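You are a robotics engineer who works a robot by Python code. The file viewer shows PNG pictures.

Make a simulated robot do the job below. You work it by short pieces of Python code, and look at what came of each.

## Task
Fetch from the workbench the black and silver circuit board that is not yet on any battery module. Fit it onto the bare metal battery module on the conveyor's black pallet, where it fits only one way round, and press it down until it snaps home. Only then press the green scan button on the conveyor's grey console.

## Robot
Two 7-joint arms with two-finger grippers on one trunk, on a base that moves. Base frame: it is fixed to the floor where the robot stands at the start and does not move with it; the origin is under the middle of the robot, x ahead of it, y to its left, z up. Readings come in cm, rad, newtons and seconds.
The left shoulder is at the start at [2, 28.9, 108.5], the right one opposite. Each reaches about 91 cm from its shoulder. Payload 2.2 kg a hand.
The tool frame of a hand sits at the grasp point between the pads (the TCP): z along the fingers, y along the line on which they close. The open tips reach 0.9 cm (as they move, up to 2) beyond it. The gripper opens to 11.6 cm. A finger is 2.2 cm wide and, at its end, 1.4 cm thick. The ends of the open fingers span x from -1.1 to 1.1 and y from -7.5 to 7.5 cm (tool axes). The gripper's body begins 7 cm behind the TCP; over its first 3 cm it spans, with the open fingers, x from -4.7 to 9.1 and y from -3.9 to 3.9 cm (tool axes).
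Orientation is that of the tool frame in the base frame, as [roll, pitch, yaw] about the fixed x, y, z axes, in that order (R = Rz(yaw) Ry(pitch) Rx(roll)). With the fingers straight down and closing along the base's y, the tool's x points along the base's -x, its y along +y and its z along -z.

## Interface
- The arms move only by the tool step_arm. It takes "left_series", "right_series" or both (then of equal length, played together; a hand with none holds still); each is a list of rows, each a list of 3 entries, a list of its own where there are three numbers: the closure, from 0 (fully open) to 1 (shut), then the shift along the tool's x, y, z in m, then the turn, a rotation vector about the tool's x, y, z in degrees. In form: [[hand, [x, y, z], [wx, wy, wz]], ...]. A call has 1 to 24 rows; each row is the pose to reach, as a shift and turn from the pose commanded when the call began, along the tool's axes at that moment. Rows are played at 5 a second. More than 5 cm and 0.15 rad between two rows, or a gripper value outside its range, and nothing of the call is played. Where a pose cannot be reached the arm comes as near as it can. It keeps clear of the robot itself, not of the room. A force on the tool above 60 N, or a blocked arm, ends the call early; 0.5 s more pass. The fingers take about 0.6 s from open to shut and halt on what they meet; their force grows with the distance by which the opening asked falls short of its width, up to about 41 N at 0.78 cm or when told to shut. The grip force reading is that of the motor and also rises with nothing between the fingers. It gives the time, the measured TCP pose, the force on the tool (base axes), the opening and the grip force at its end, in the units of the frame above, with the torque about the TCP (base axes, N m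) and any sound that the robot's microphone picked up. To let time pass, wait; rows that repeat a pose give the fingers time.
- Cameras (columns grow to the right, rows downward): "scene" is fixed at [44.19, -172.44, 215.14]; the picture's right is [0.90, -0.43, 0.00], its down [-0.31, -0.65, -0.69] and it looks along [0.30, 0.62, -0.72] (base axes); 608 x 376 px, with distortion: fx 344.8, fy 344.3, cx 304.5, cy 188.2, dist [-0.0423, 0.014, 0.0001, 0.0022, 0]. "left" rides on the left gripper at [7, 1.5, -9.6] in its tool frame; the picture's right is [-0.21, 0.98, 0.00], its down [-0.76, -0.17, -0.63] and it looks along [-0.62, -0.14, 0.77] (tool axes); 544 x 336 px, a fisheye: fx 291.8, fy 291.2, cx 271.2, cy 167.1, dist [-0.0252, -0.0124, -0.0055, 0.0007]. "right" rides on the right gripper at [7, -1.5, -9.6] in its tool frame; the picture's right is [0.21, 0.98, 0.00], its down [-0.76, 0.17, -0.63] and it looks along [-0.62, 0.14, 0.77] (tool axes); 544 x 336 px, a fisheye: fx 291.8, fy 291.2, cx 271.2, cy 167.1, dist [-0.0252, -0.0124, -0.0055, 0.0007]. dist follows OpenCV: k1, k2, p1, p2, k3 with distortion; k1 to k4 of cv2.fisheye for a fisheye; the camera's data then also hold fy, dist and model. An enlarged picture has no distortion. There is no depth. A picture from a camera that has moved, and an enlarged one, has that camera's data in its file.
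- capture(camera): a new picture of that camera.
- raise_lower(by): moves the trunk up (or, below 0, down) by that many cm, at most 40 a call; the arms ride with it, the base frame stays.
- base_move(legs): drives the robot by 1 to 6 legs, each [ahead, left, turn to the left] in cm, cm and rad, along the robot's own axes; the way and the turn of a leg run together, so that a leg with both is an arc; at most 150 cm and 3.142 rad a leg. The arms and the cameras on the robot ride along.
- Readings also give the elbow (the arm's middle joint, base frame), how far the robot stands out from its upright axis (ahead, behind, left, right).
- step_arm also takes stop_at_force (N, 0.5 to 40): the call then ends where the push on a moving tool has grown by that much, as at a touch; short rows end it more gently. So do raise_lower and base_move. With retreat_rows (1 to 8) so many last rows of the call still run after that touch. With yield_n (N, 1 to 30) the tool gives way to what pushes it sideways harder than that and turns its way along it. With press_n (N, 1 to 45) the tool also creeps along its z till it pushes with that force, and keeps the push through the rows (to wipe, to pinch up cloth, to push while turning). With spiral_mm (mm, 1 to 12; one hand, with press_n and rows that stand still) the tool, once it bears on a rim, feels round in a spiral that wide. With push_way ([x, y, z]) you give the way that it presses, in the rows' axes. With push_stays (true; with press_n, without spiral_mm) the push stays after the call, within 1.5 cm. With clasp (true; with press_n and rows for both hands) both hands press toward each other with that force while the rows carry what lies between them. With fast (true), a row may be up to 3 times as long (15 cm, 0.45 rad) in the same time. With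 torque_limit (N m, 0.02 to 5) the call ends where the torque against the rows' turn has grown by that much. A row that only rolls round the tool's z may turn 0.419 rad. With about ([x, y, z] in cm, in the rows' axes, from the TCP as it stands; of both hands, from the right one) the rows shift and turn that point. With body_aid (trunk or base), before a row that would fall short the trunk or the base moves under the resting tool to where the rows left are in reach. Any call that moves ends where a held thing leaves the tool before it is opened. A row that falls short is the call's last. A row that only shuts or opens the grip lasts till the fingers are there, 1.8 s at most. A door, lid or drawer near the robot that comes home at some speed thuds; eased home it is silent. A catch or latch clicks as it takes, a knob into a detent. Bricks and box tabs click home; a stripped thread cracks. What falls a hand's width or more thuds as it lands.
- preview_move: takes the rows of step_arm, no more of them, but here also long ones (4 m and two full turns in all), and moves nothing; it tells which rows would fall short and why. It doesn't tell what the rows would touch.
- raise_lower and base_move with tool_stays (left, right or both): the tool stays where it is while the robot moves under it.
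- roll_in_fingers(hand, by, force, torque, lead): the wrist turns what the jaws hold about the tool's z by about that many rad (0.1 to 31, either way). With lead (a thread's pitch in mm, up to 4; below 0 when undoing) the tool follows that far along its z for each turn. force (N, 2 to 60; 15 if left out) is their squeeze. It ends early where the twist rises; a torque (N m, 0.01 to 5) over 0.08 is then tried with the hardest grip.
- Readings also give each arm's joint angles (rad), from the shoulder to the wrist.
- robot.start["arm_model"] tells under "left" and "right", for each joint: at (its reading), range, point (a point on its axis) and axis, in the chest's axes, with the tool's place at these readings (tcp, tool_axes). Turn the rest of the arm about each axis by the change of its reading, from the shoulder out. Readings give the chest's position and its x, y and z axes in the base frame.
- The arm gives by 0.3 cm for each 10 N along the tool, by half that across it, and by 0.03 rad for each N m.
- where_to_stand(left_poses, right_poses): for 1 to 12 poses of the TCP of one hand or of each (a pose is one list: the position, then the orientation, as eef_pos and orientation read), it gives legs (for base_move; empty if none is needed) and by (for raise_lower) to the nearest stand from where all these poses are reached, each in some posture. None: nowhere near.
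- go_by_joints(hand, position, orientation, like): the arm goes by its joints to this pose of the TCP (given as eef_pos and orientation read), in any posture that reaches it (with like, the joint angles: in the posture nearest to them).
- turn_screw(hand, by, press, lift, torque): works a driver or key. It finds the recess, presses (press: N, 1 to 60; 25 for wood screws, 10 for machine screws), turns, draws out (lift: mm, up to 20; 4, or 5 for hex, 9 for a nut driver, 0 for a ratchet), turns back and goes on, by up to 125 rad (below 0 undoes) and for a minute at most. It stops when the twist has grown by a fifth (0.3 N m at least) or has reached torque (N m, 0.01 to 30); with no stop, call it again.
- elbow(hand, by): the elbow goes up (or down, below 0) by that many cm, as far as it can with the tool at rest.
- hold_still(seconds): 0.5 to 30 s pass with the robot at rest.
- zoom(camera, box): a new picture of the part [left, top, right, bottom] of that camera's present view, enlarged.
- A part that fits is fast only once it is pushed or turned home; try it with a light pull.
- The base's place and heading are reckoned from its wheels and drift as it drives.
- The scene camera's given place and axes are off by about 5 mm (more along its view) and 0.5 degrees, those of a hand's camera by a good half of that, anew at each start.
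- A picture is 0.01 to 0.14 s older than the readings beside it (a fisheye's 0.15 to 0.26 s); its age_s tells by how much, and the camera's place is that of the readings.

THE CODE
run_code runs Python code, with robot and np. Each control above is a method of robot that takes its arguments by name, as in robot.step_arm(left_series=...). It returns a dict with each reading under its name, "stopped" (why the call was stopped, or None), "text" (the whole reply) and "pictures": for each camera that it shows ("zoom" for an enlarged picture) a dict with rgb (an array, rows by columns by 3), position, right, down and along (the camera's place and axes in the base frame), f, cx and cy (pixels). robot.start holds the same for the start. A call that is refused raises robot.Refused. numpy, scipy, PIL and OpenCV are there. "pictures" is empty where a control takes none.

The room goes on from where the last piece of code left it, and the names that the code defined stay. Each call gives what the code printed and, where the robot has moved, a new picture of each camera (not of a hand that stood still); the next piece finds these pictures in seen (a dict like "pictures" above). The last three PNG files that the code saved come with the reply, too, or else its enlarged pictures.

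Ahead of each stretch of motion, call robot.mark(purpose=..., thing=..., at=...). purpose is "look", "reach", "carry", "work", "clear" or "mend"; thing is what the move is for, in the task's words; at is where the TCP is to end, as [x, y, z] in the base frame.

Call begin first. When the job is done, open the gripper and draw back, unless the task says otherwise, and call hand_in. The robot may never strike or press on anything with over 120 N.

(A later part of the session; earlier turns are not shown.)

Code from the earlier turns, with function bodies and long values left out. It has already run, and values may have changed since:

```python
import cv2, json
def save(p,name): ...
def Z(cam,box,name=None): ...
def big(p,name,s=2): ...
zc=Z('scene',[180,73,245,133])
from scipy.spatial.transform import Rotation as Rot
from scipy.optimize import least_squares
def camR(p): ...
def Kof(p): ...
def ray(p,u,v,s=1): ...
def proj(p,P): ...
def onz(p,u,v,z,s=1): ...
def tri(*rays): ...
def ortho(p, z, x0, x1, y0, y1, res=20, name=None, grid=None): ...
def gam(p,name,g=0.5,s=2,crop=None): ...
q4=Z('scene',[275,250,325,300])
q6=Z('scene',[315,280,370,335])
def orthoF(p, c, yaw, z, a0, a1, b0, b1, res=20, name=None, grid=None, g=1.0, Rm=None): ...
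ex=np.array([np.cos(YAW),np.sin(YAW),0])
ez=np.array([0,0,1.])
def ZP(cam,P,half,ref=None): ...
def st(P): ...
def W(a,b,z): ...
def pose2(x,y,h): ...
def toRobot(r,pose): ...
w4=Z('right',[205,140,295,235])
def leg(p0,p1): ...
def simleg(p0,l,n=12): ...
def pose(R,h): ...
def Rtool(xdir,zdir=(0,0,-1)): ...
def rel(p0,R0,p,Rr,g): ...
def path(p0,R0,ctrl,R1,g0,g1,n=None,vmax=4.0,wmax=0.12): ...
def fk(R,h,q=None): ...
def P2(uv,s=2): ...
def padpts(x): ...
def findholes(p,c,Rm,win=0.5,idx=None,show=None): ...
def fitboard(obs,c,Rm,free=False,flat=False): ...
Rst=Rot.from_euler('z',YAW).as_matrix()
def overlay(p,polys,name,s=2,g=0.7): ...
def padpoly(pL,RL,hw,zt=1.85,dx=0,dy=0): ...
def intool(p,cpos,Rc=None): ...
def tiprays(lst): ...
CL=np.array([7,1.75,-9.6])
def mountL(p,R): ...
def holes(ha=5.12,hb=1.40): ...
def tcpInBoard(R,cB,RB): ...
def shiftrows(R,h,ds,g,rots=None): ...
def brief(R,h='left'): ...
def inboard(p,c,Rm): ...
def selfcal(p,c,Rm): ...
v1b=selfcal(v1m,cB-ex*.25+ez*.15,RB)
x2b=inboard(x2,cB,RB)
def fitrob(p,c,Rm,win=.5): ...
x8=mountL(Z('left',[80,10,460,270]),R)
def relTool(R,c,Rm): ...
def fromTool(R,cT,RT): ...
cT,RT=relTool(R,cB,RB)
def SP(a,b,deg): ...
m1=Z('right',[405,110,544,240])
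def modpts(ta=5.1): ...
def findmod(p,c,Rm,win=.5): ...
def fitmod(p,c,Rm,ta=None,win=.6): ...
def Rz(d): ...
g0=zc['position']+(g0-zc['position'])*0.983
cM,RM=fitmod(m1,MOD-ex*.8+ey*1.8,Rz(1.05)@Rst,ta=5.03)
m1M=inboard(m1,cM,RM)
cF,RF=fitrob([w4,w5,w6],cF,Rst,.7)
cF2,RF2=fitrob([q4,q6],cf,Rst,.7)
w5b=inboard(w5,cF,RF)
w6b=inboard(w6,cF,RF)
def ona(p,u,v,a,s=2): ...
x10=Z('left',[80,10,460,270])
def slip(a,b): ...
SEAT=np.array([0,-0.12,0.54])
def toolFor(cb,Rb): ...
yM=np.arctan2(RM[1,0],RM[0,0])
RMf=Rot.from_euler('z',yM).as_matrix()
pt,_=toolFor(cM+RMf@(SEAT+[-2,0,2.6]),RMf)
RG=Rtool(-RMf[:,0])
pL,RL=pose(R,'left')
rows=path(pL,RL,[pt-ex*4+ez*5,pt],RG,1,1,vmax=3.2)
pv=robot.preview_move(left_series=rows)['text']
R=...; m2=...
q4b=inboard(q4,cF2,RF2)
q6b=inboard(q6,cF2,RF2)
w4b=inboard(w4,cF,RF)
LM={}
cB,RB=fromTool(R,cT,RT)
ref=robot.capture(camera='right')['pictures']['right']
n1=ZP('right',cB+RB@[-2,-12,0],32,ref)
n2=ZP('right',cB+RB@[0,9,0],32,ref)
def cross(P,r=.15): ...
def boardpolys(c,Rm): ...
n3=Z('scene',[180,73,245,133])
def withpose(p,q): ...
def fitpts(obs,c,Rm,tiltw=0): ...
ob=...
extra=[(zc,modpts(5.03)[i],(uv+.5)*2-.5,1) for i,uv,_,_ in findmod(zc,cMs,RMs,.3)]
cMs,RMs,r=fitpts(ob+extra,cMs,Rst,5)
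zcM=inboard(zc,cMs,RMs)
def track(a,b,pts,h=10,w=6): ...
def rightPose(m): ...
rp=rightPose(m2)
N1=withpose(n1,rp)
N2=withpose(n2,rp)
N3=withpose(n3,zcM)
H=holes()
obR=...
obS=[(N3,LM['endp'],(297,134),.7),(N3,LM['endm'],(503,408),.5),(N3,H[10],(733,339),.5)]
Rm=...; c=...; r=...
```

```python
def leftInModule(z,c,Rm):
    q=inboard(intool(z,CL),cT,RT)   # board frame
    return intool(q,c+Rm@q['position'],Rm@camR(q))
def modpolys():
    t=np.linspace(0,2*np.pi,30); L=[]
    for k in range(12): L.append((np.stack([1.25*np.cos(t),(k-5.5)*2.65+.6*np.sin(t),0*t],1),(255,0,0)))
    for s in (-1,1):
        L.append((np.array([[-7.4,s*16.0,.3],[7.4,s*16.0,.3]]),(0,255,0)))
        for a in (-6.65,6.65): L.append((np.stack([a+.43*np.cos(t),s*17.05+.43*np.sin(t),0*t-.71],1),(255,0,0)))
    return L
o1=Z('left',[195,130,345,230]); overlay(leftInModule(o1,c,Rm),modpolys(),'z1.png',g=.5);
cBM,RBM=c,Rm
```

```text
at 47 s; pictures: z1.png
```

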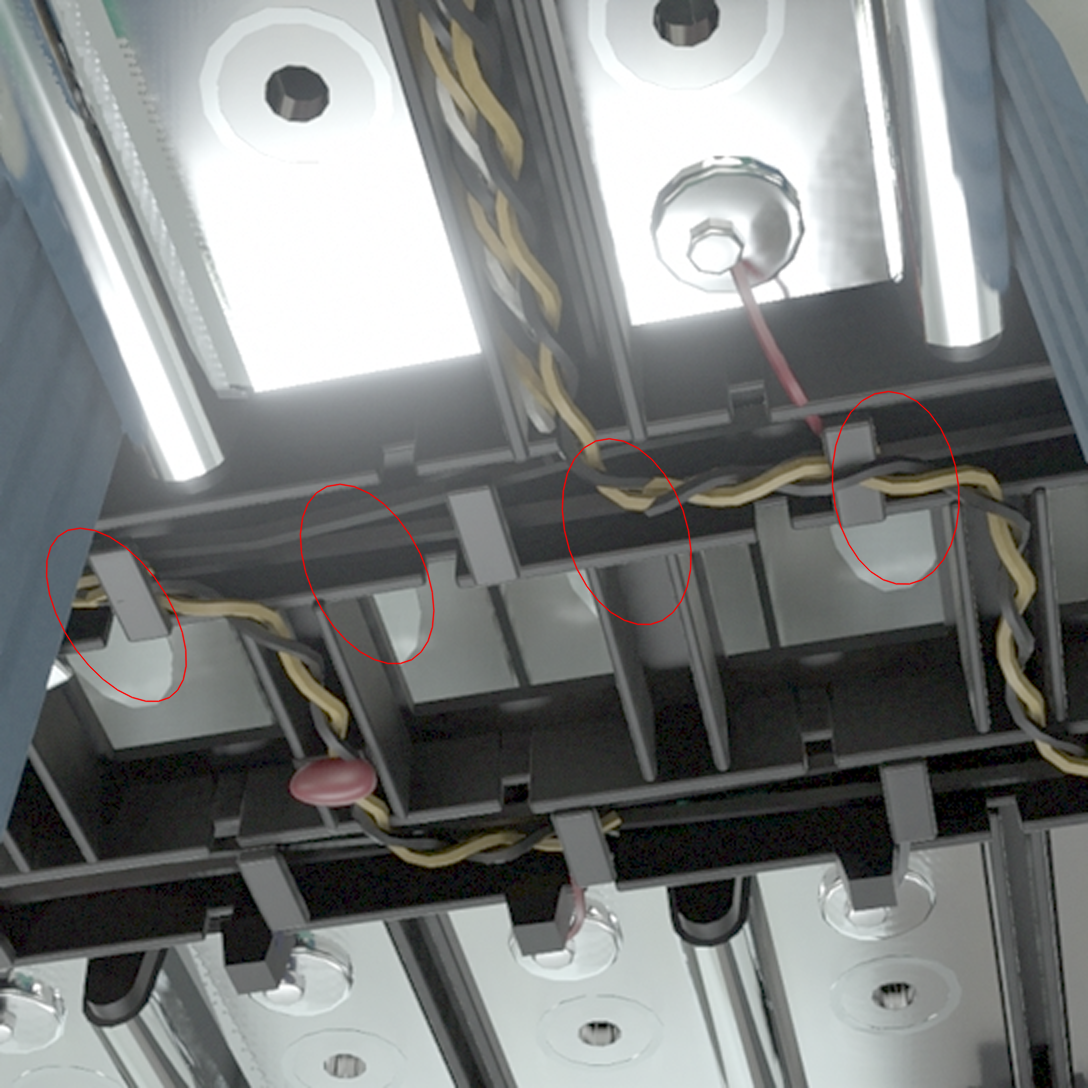

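```python
mv=RMf@(np.array([-0.08,-0.12,2.3])-np.array([-2.11,-0.80,3.49]))
rv=RMf@np.radians([-.19,.08,-.18])
fr=[.12,.32,.54,.74,.88,.96,1]
R=robot.step_arm(left_series=shiftrows(R,'left',[mv*f for f in fr],1,[rv*f for f in fr]),stop_at_force=5); brief(R)
def measure(c,Rm):
    global N1,N2,o1,m3
    m3=Z('right',[405,110,544,240]); rp=rightPose(m3)
    ref=robot.capture(camera='right')['pictures']['right']
    N1=withpose(ZP('right',cM+RM@(c+[-2,-12,0]),32,ref),rp); N2=withpose(ZP('right',cM+RM@(c+[-1,9,0]),32,ref),rp)
    overlay(N1,boardpolys(c,Rm)+modpolys()[12:15],'z1.png'); overlay(N2,boardpolys(c,Rm),'z2.png')
    o1=Z('left',[195,130,345,230]); overlay(leftInModule(o1,c,Rm),modpolys()+[(np.array([[-3,k*2.65,0],[7,k*2.65,0]]),(0,255,255)) for k in range(-2,4)],'z3.png',g=.5)
measure(np.array([-0.08,-0.12,2.3]),np.eye(3))
```

```text
t 48.9 stopped: None | pos [ 69.464  21.903 104.54 ] ori [3.138, 0.002, -3.015] F [ 0.076 -1.115 -5.1  ] T [ 0.123  0.016 -0.03 ] w 5.93 gf 40.8
{"left joints allow a turn about the tool's z of": [3.84, -2.967]}
shift [[-1.0, -0.375], [-1.0, -0.375], [-0.375, -0.25], [-0.375, -0.375]]
at 49 s; pictures: scene, left, z1.png, z2.png, z3.png
```

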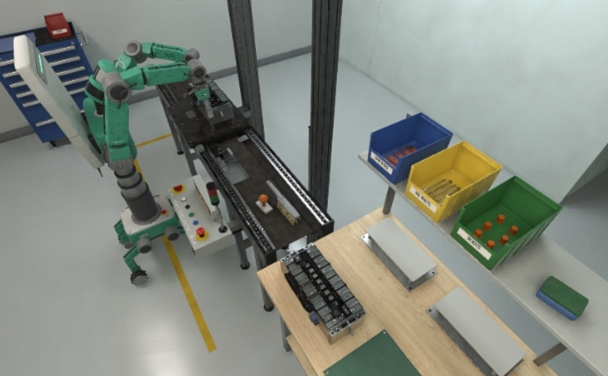

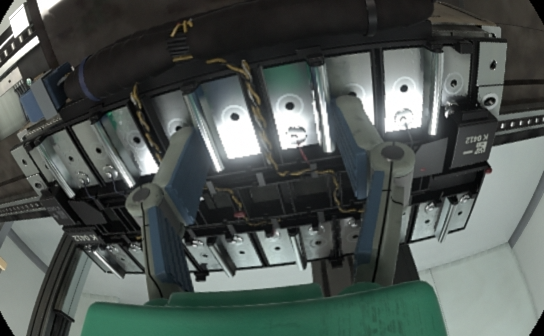

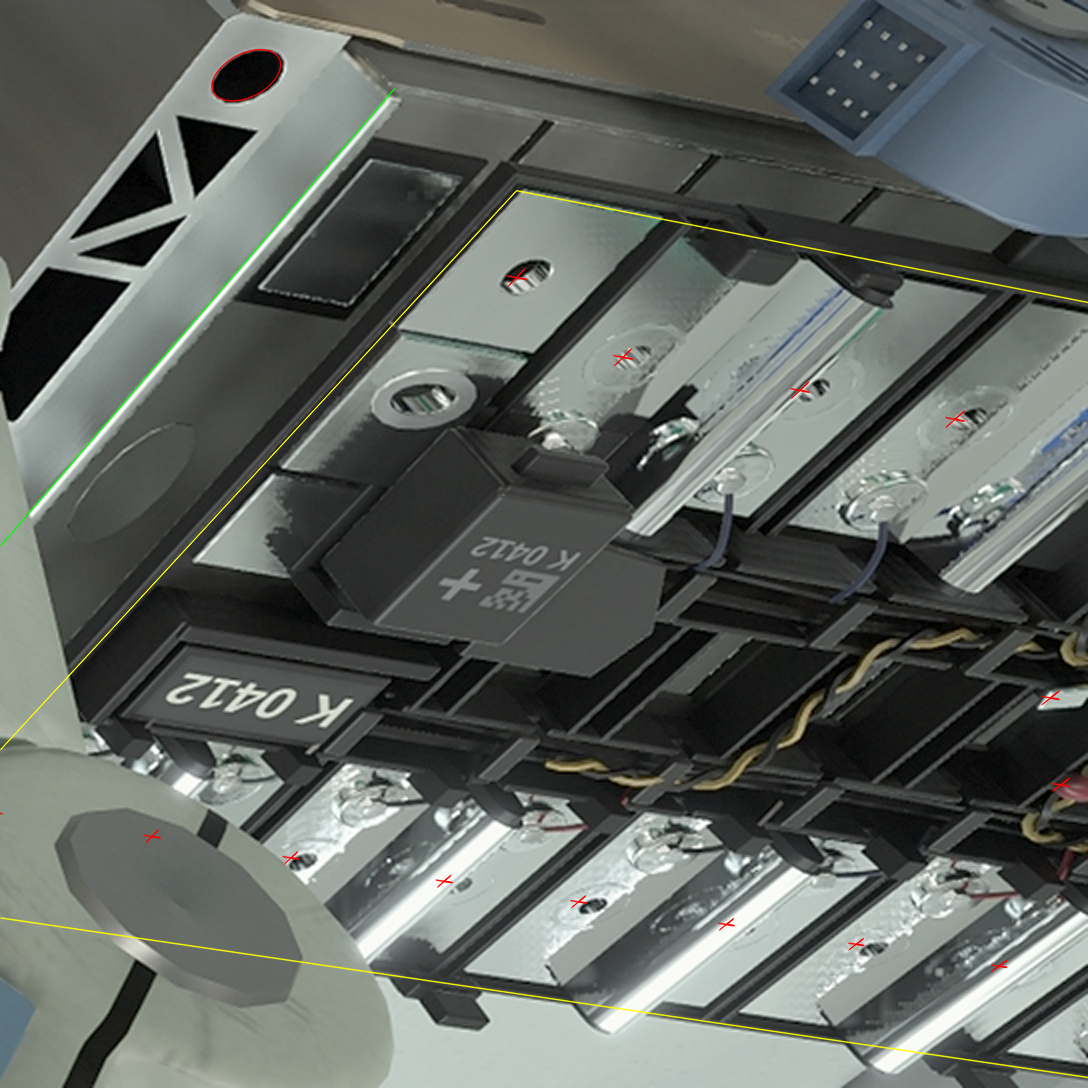

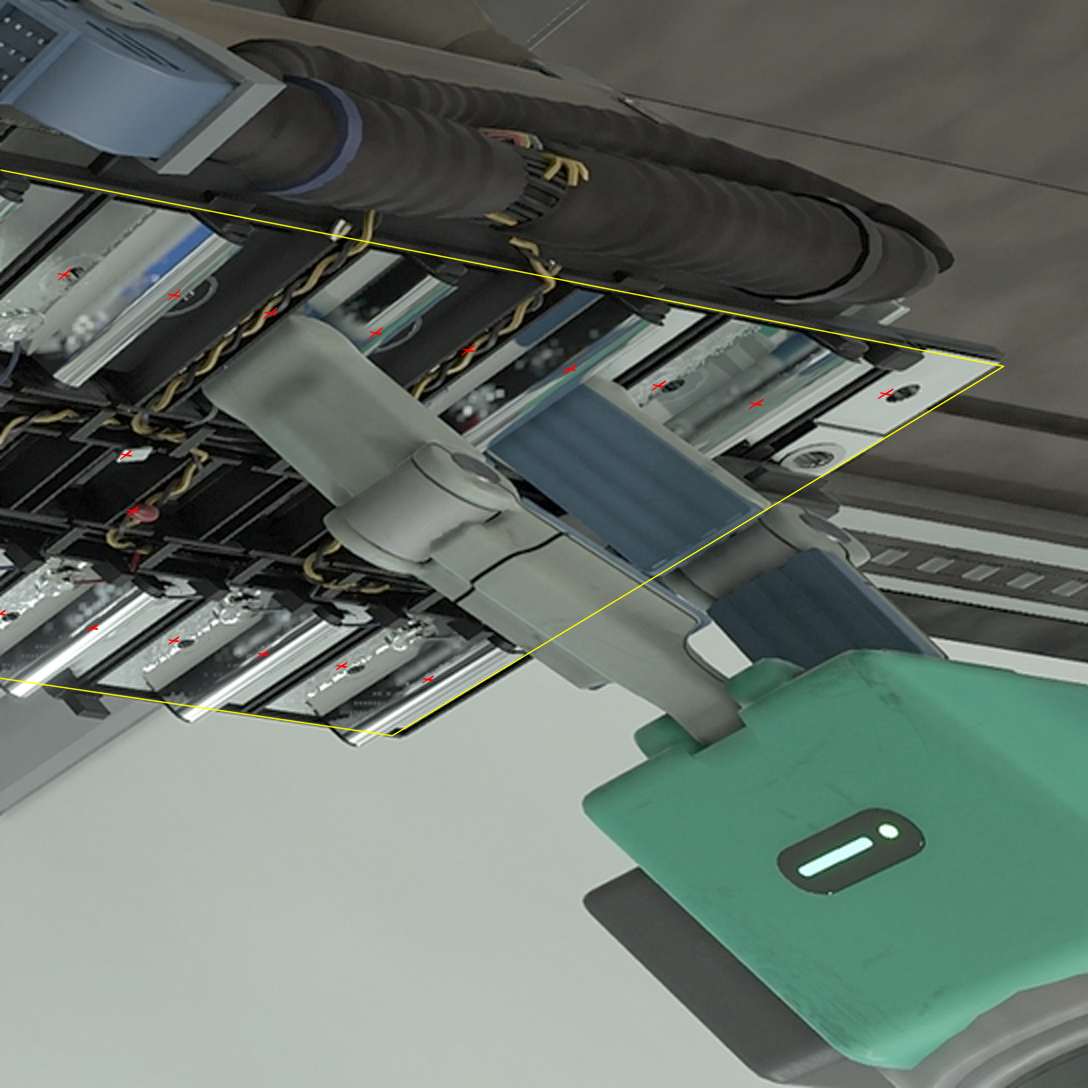

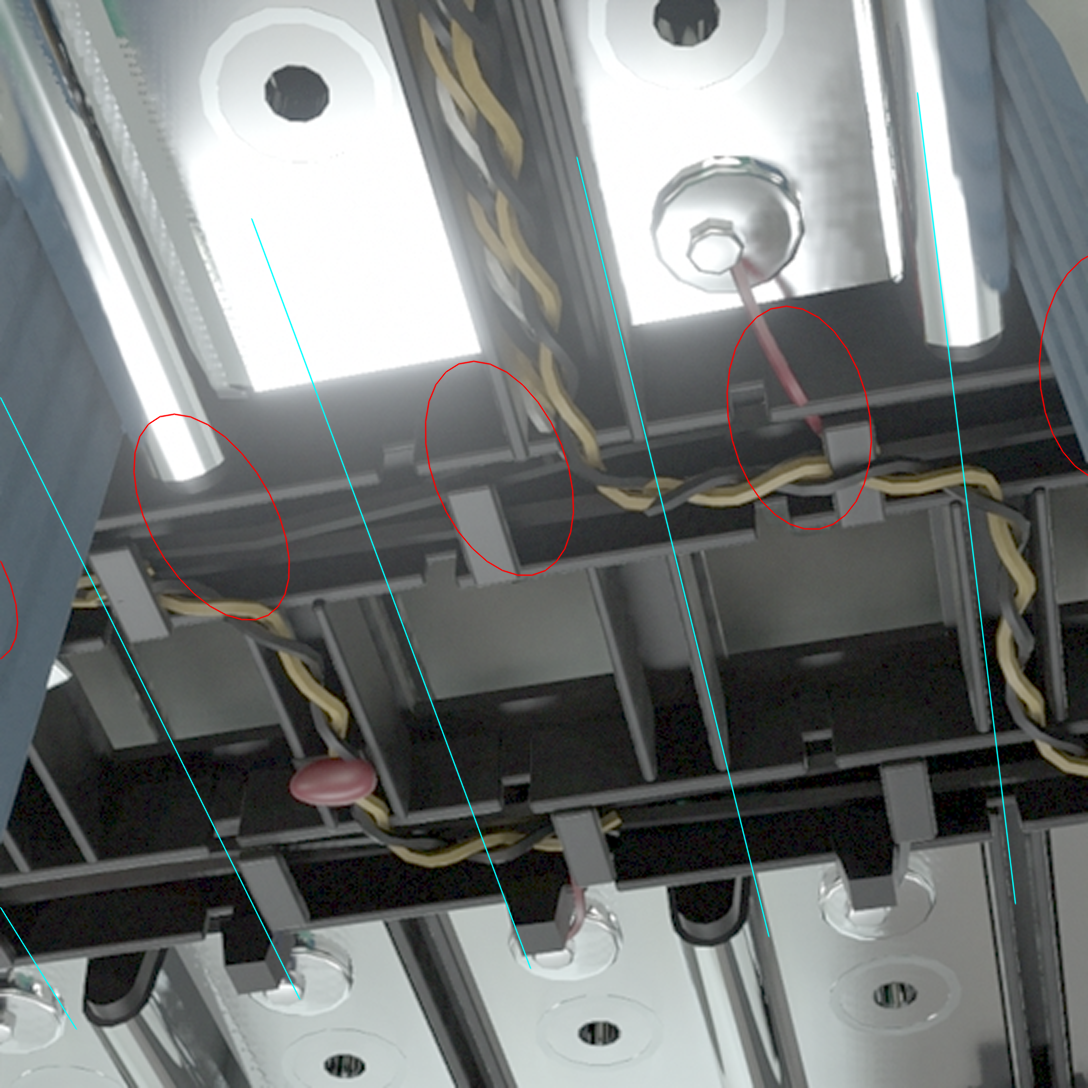

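```python
obR=[(N1,LM['endm'],(527,277),1),(N2,LM['bead'],(143,513),1),(N2,LM['chip'],(134,455),1),(N1,H[0],(633,357),.7),(N1,H[1],(811,390),.5),(N1,H[2],(968,419),.7),(N1,H[12],(302,861),.7),(N1,H[14],(592,906),.7),(N1,H[16],(871,949),.7),
     (N2,LM['endp'],(903,393),1.5),(N2,H[8],(672,385),.7),(N2,H[20],(355,668),.7),(N2,H[18],(185,643),.7)]
c,Rm,r=fitpts(obR,np.array([0,0,2.3]),np.eye(3)); print(c,Rot.from_matrix(Rm).as_rotvec(degrees=True),r.std().round(3))
q=leftInModule(o1,c,Rm); print('seam',onz(q,380,603,0,2),onz(q,411,686,0,2),onz(q,100,650,0,2))
cBM,RBM=c,Rm
n3=Z('scene',[180,73,245,133]); N3=withpose(n3,zcM); overlay(N3,boardpolys(c,Rm)+modpolys()[12:15],'z1.png');
o2=Z('left',[0,80,90,200]); overlay(leftInModule(o2,c,Rm),modpolys()[12:]+boardpolys(c,Rm)[:2]+[(np.array([[-7.4,-16,0],[-7.4,-8,0]]),(0,255,255))],'z2.png',g=.6);
```

```text
[-0.236 -0.15   2.479] [ 0.097 -0.16   0.185] 0.017
seam [ 1.316 -0.21   0.   ] [ 2.461 -0.21   0.   ] [ 1.347 -3.004  0.   ]
at 49 s; pictures: z1.png, z2.png
```

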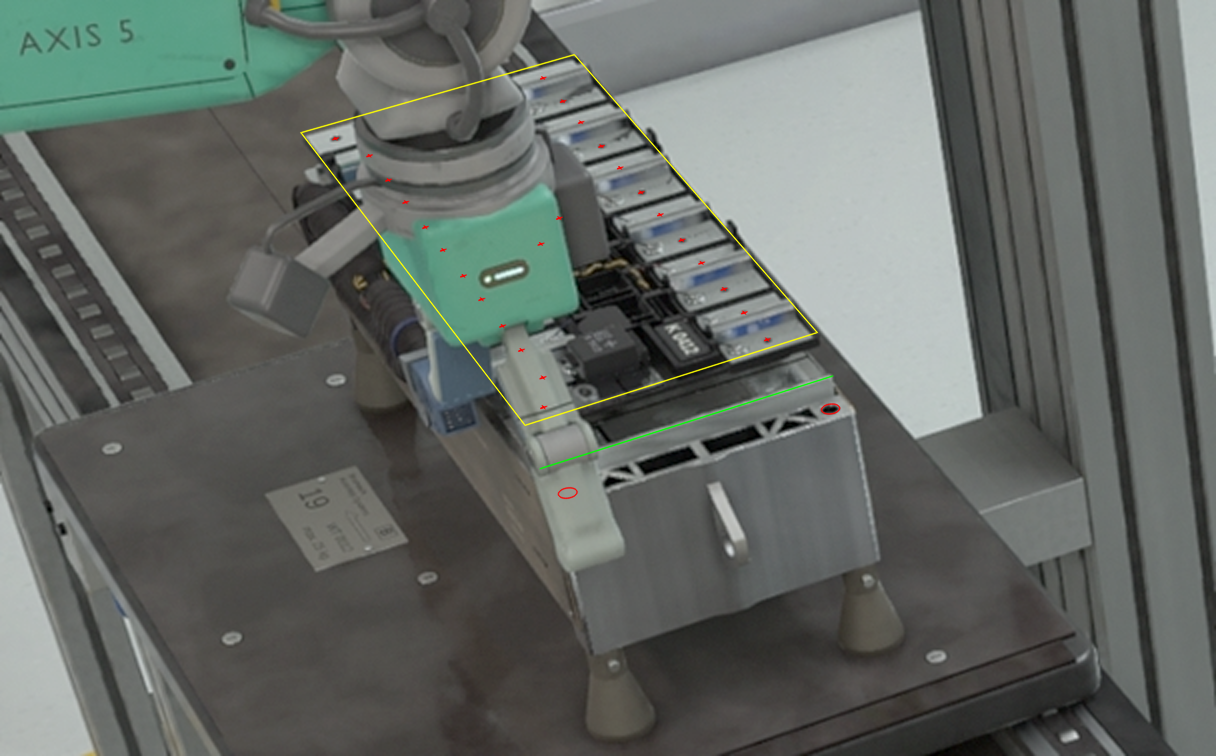

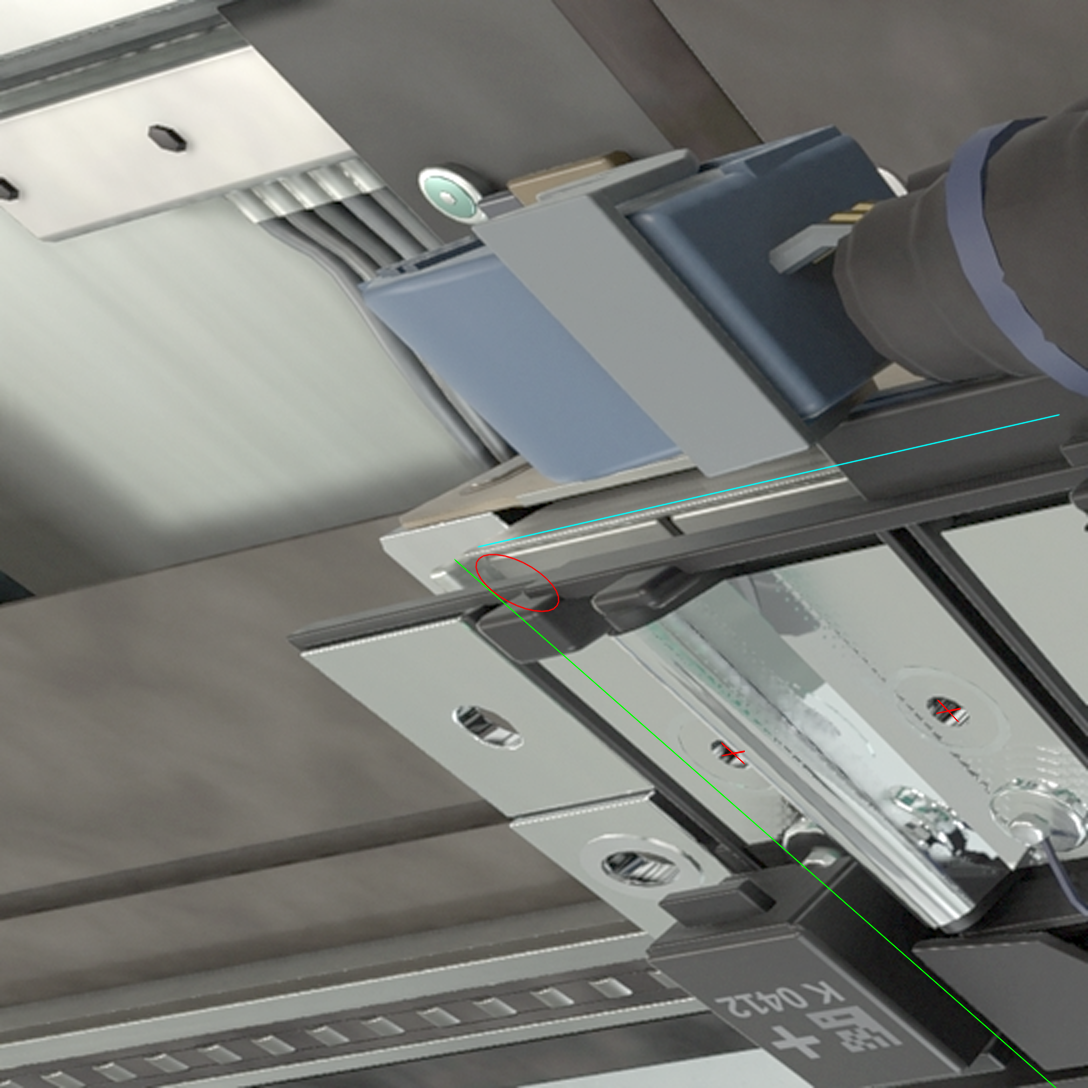

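```python
zBefore=R['left_eef_pos'][2]
dz=[.15,.35,.6,.85,1.1,1.3,1.5,1.65,1.8,1.95,2.1]
lat=RMf@np.array([.14,-.14,0]); rv=RMf@np.radians([-.05,.1,-.15])
ds=[lat*min(1,(i+1)/2)-ez*d for i,d in enumerate(dz)]
R=robot.step_arm(left_series=shiftrows(R,'left',ds,1,[rv*min(1,(i+1)/2) for i in range(len(dz))]),stop_at_force=7); brief(R)
zest=2.38-(zBefore-R['left_eef_pos'][2]); print('board height est',zest)
measure(np.array([0,-0.13,zest]),np.eye(3))
```

```text
t 51.6 stopped: stopped in row 11 (left hand): the force on the tool changed by as much as was asked; the commanded pose now lies on the row's line, as far along as the tool got | pos [ 69.631  21.865 103.11 ] ori [3.141, 0.001, -3.015] F [ 1.823  1.003 -3.4  ] T [ 0.125 -0.054 -0.1  ] w 5.93 gf 40.2
{"left joints allow a turn about the tool's z of": [3.84, -2.967], 'stopped in row 11 (left hand)': "the force on the tool changed by as much as was asked; the commanded pose now lies on the row's line, as far along as the tool got"}
board height est 0.9499999999999931
shift [[-0.75, -0.125], [-0.75, -0.125], [-0.125, -0.125], [-0.125, -0.25]]
at 52 s; pictures: scene, left, z1.png, z2.png, z3.png
```

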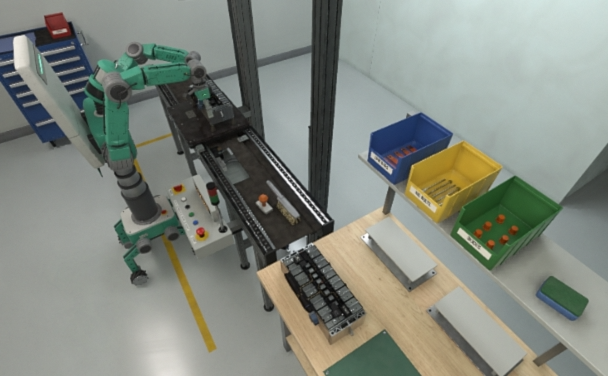

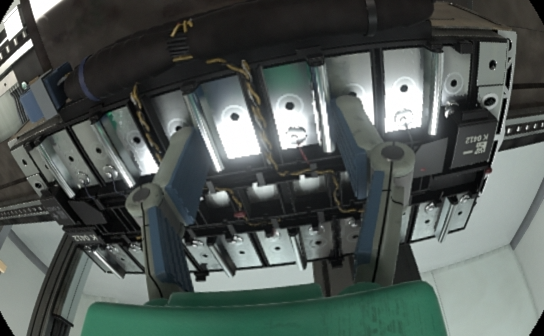

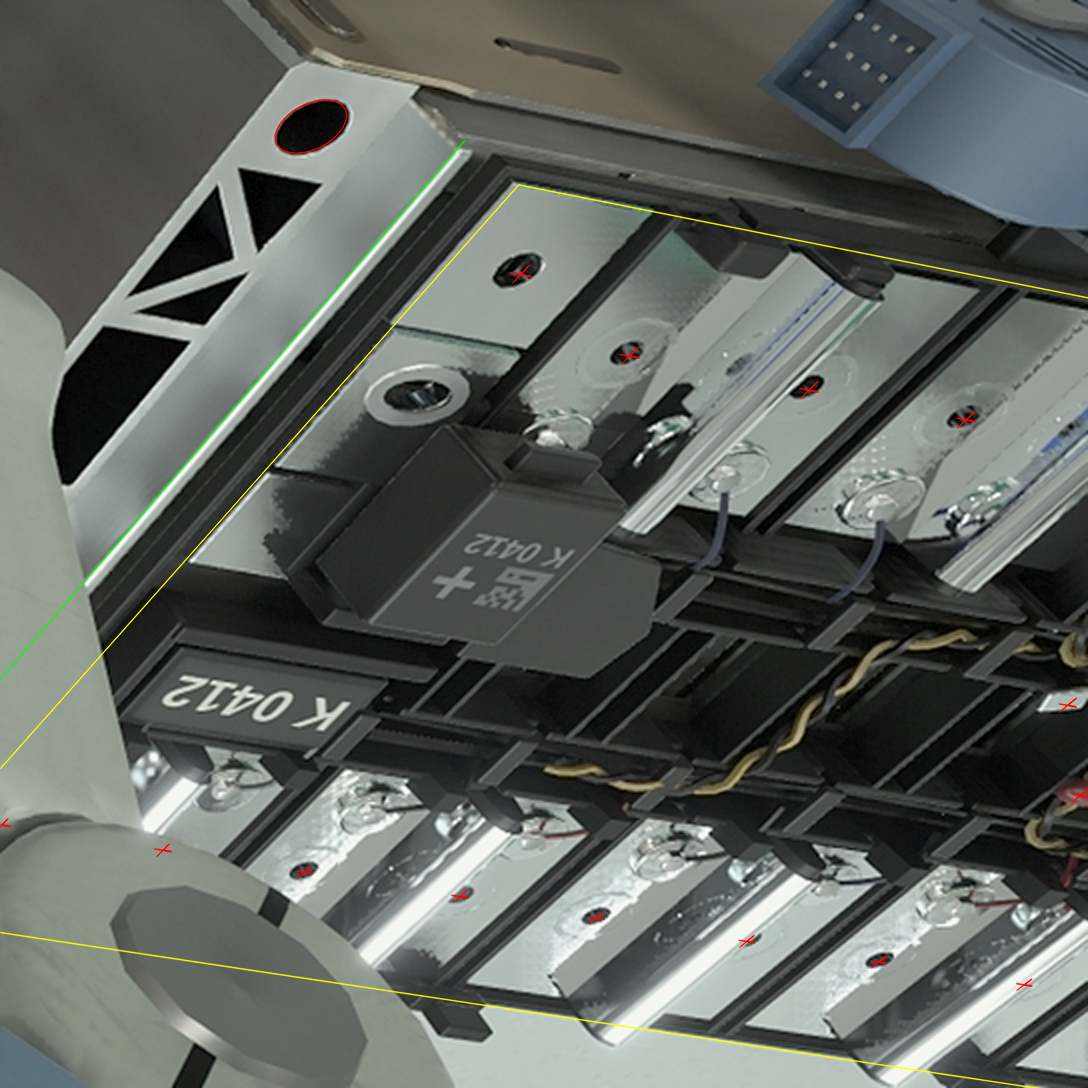

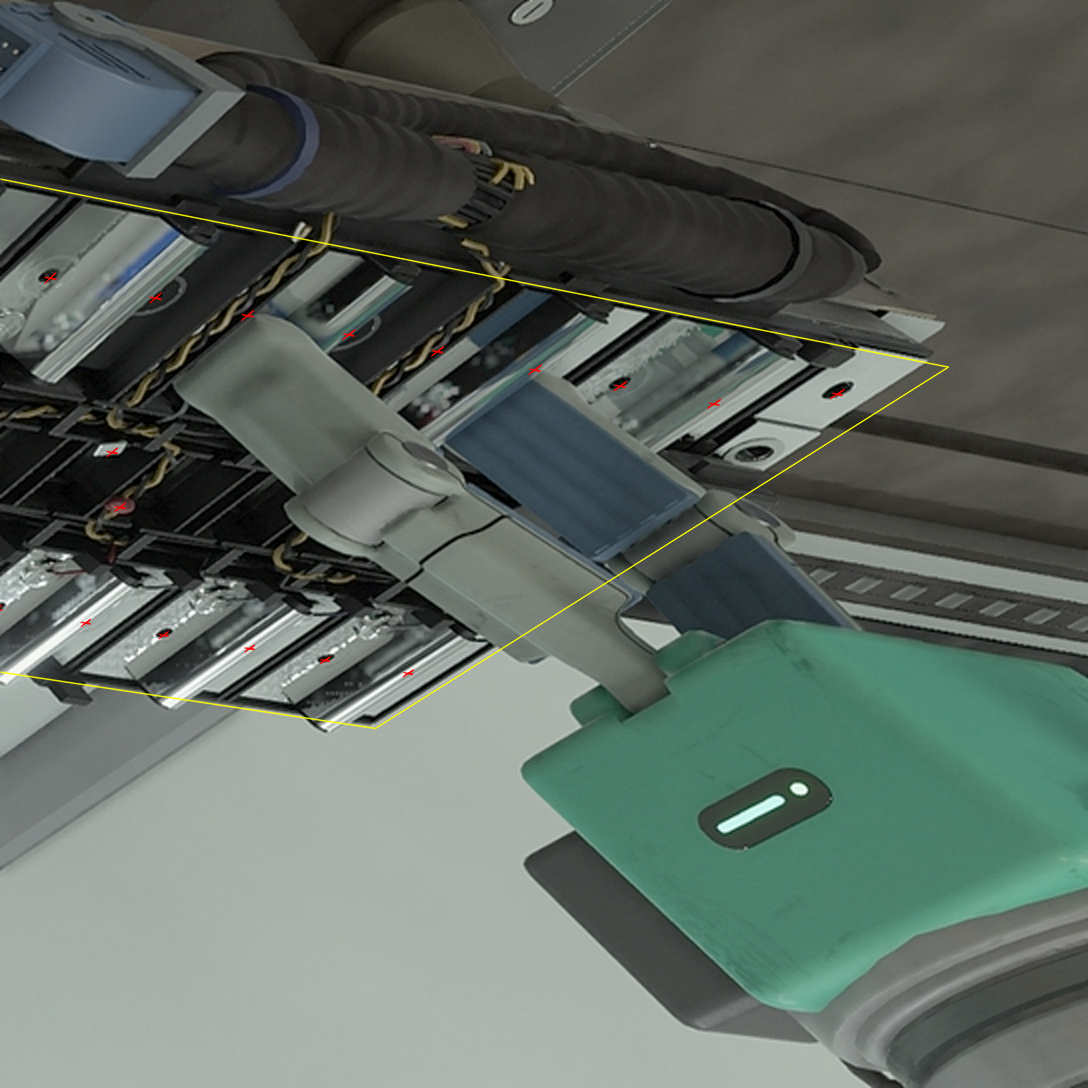

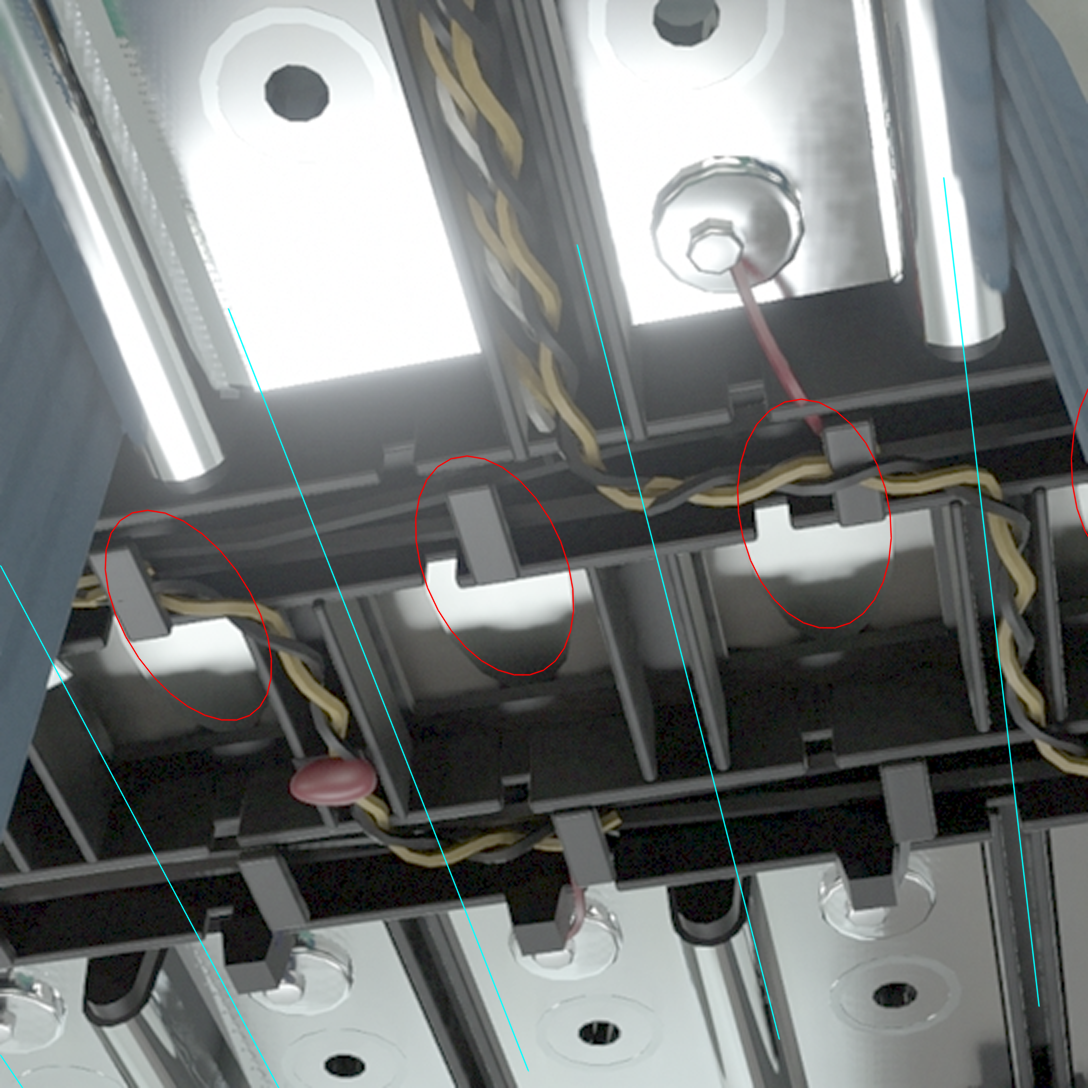

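```python
robot.mark(purpose='work',thing='black and silver circuit board, pressed onto the battery module',at=[float(v) for v in np.array(R['left_eef_pos'])-ez*.4])
R=robot.step_arm(left_series=[[1,[0,0,0],[0,0,0]]]*7,press_n=32); brief(R)
zest=2.38-(zBefore-R['left_eef_pos'][2]); print('board height est',zest)
measure(np.array([0,-0.13,0.54]),np.eye(3))
```

```text
t 53.2 stopped: None | pos [ 69.548  21.934 102.89 ] ori [-3.137, 0.012, -3.013] F [ 0.136  3.004 27.1  ] T [ 0.162  0.012 -0.03 ] w 5.93 gf 40.6
{'left_mean force': [0.09, 2.33, 18.12], 'right_mean force': [0.02, 0.07, 0.27], "left joints allow a turn about the tool's z of": [3.84, -2.967]}
board height est 0.7299999999999942
shift [[-2.625, 1.125], [-2.5, 1.0], [-2.125, 1.0], [-2.625, 1.75]]
at 53 s; pictures: scene, z1.png, z2.png, z3.png
```

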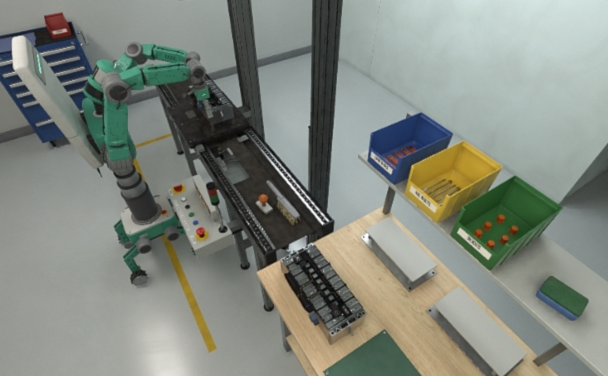

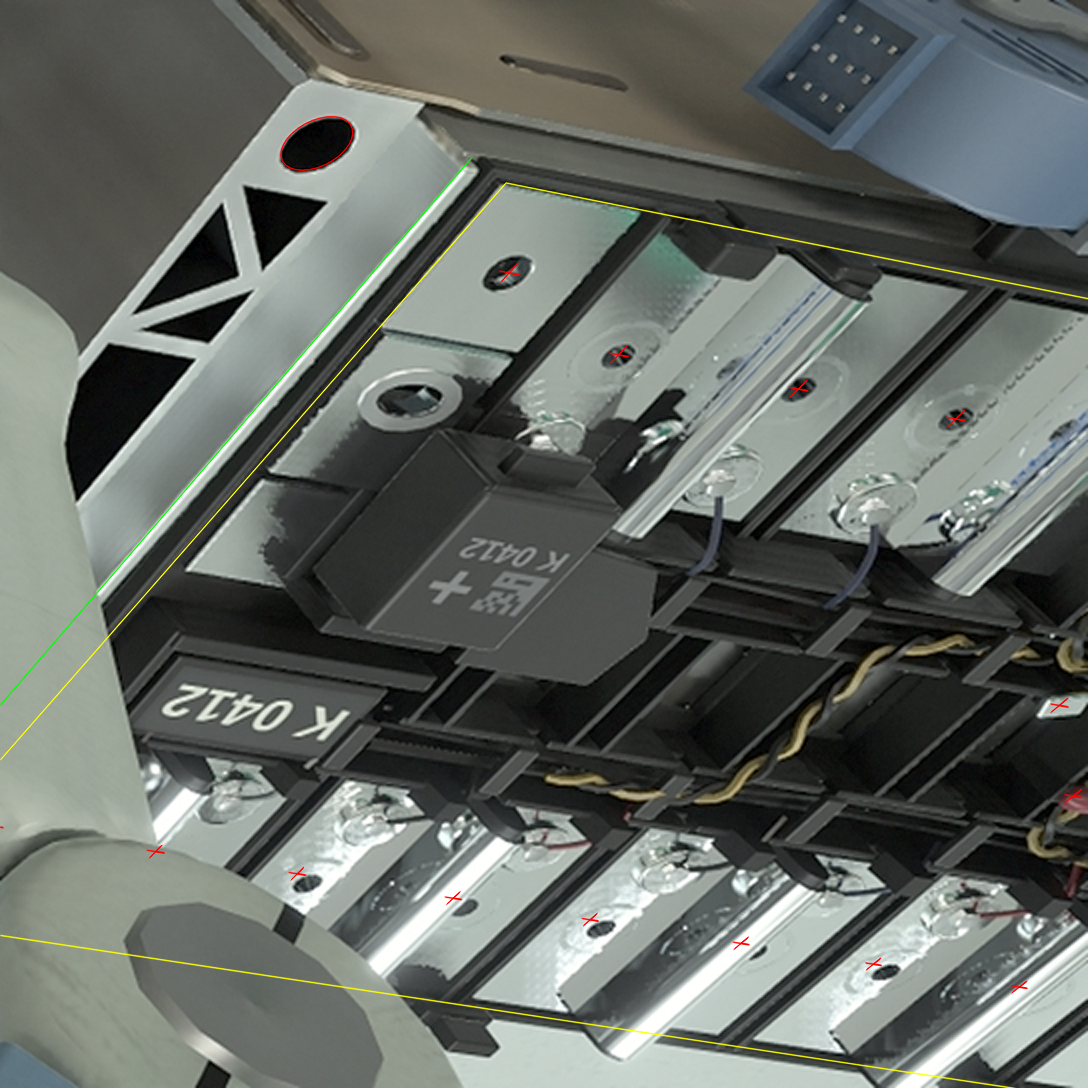

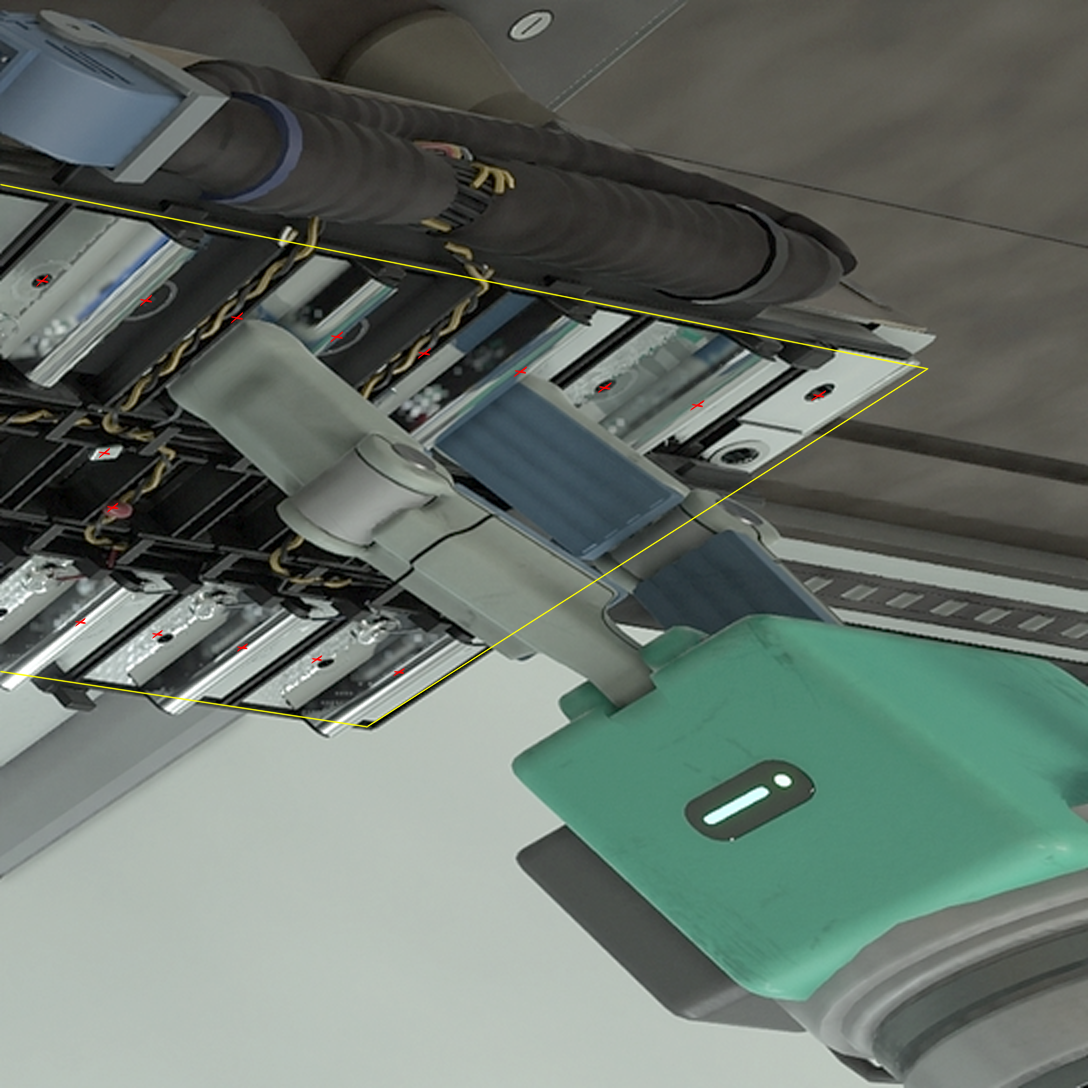

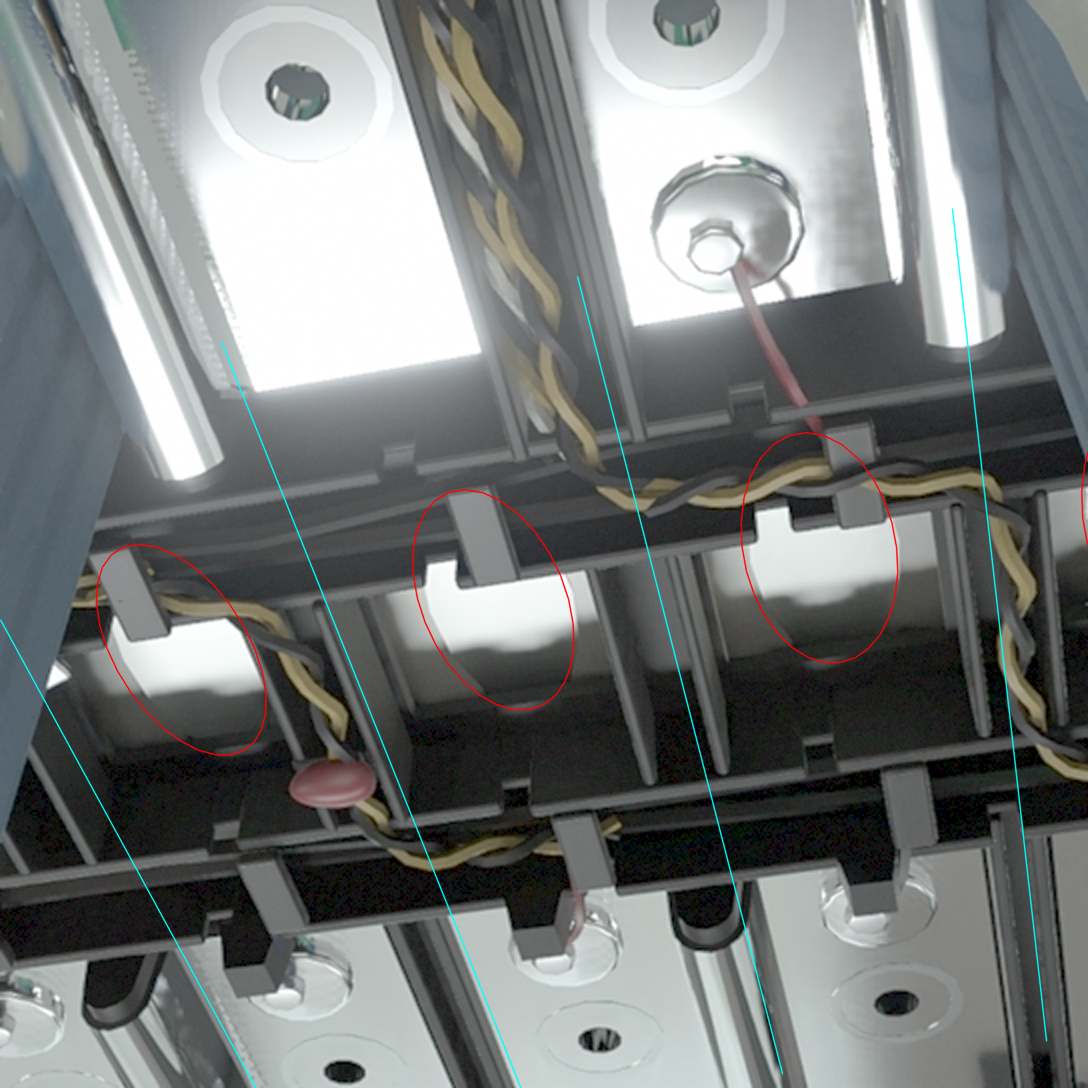

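```python
pSeat=np.array(R['left_eef_pos'])
mv=RMf@np.array([7.9,-2.63,0])
robot.mark(purpose='reach',thing='black and silver circuit board, far edge',at=[float(v) for v in pSeat+mv])
ds=[0*ez,ez*.9,ez*1.9,ez*2.5+mv*.08,ez*2.7+mv*.3,ez*2.7+mv*.6,ez*2.7+mv*.87,ez*2.6+mv]
R=robot.step_arm(left_series=shiftrows(R,'left',ds,.43)); brief(R)
measure(np.array([0,-0.13,0.54]),np.eye(3))
cB=pSeat+RMf@np.array([3.99,-2.63,-1.7])
x11=mountL(Z('left',[80,10,460,270]),R); gam(x11,'z3.png',.7)
cB,RB=fitrob(x11,cB,RMf); print(tcpInBoard(R,cB,RB))
```

```text
t 56.8 stopped: None | pos [ 77.627  19.408 103.72 ] ori [-3.137, -0.004, -3.018] F [-0.155 -0.486  0.2  ] T [ 0.008 -0.021  0.01 ] w 6.47 gf 0.1
{"left joints allow a turn about the tool's z of": [3.491, -2.618]}
shift [[-0.625, 0.125], [-0.5, 0.0], [-0.25, 0.125], [-0.25, 0.125]]
holes 9 err 0.009 board [ 73.775  19.366 101.058] [ 0.08  -1.187  0.661]
(array([3.907, 0.001, 2.582]), array([ 0.848,  1.376, 90.018]))
at 57 s; pictures: scene, left, z1.png, z2.png, z3.png
```

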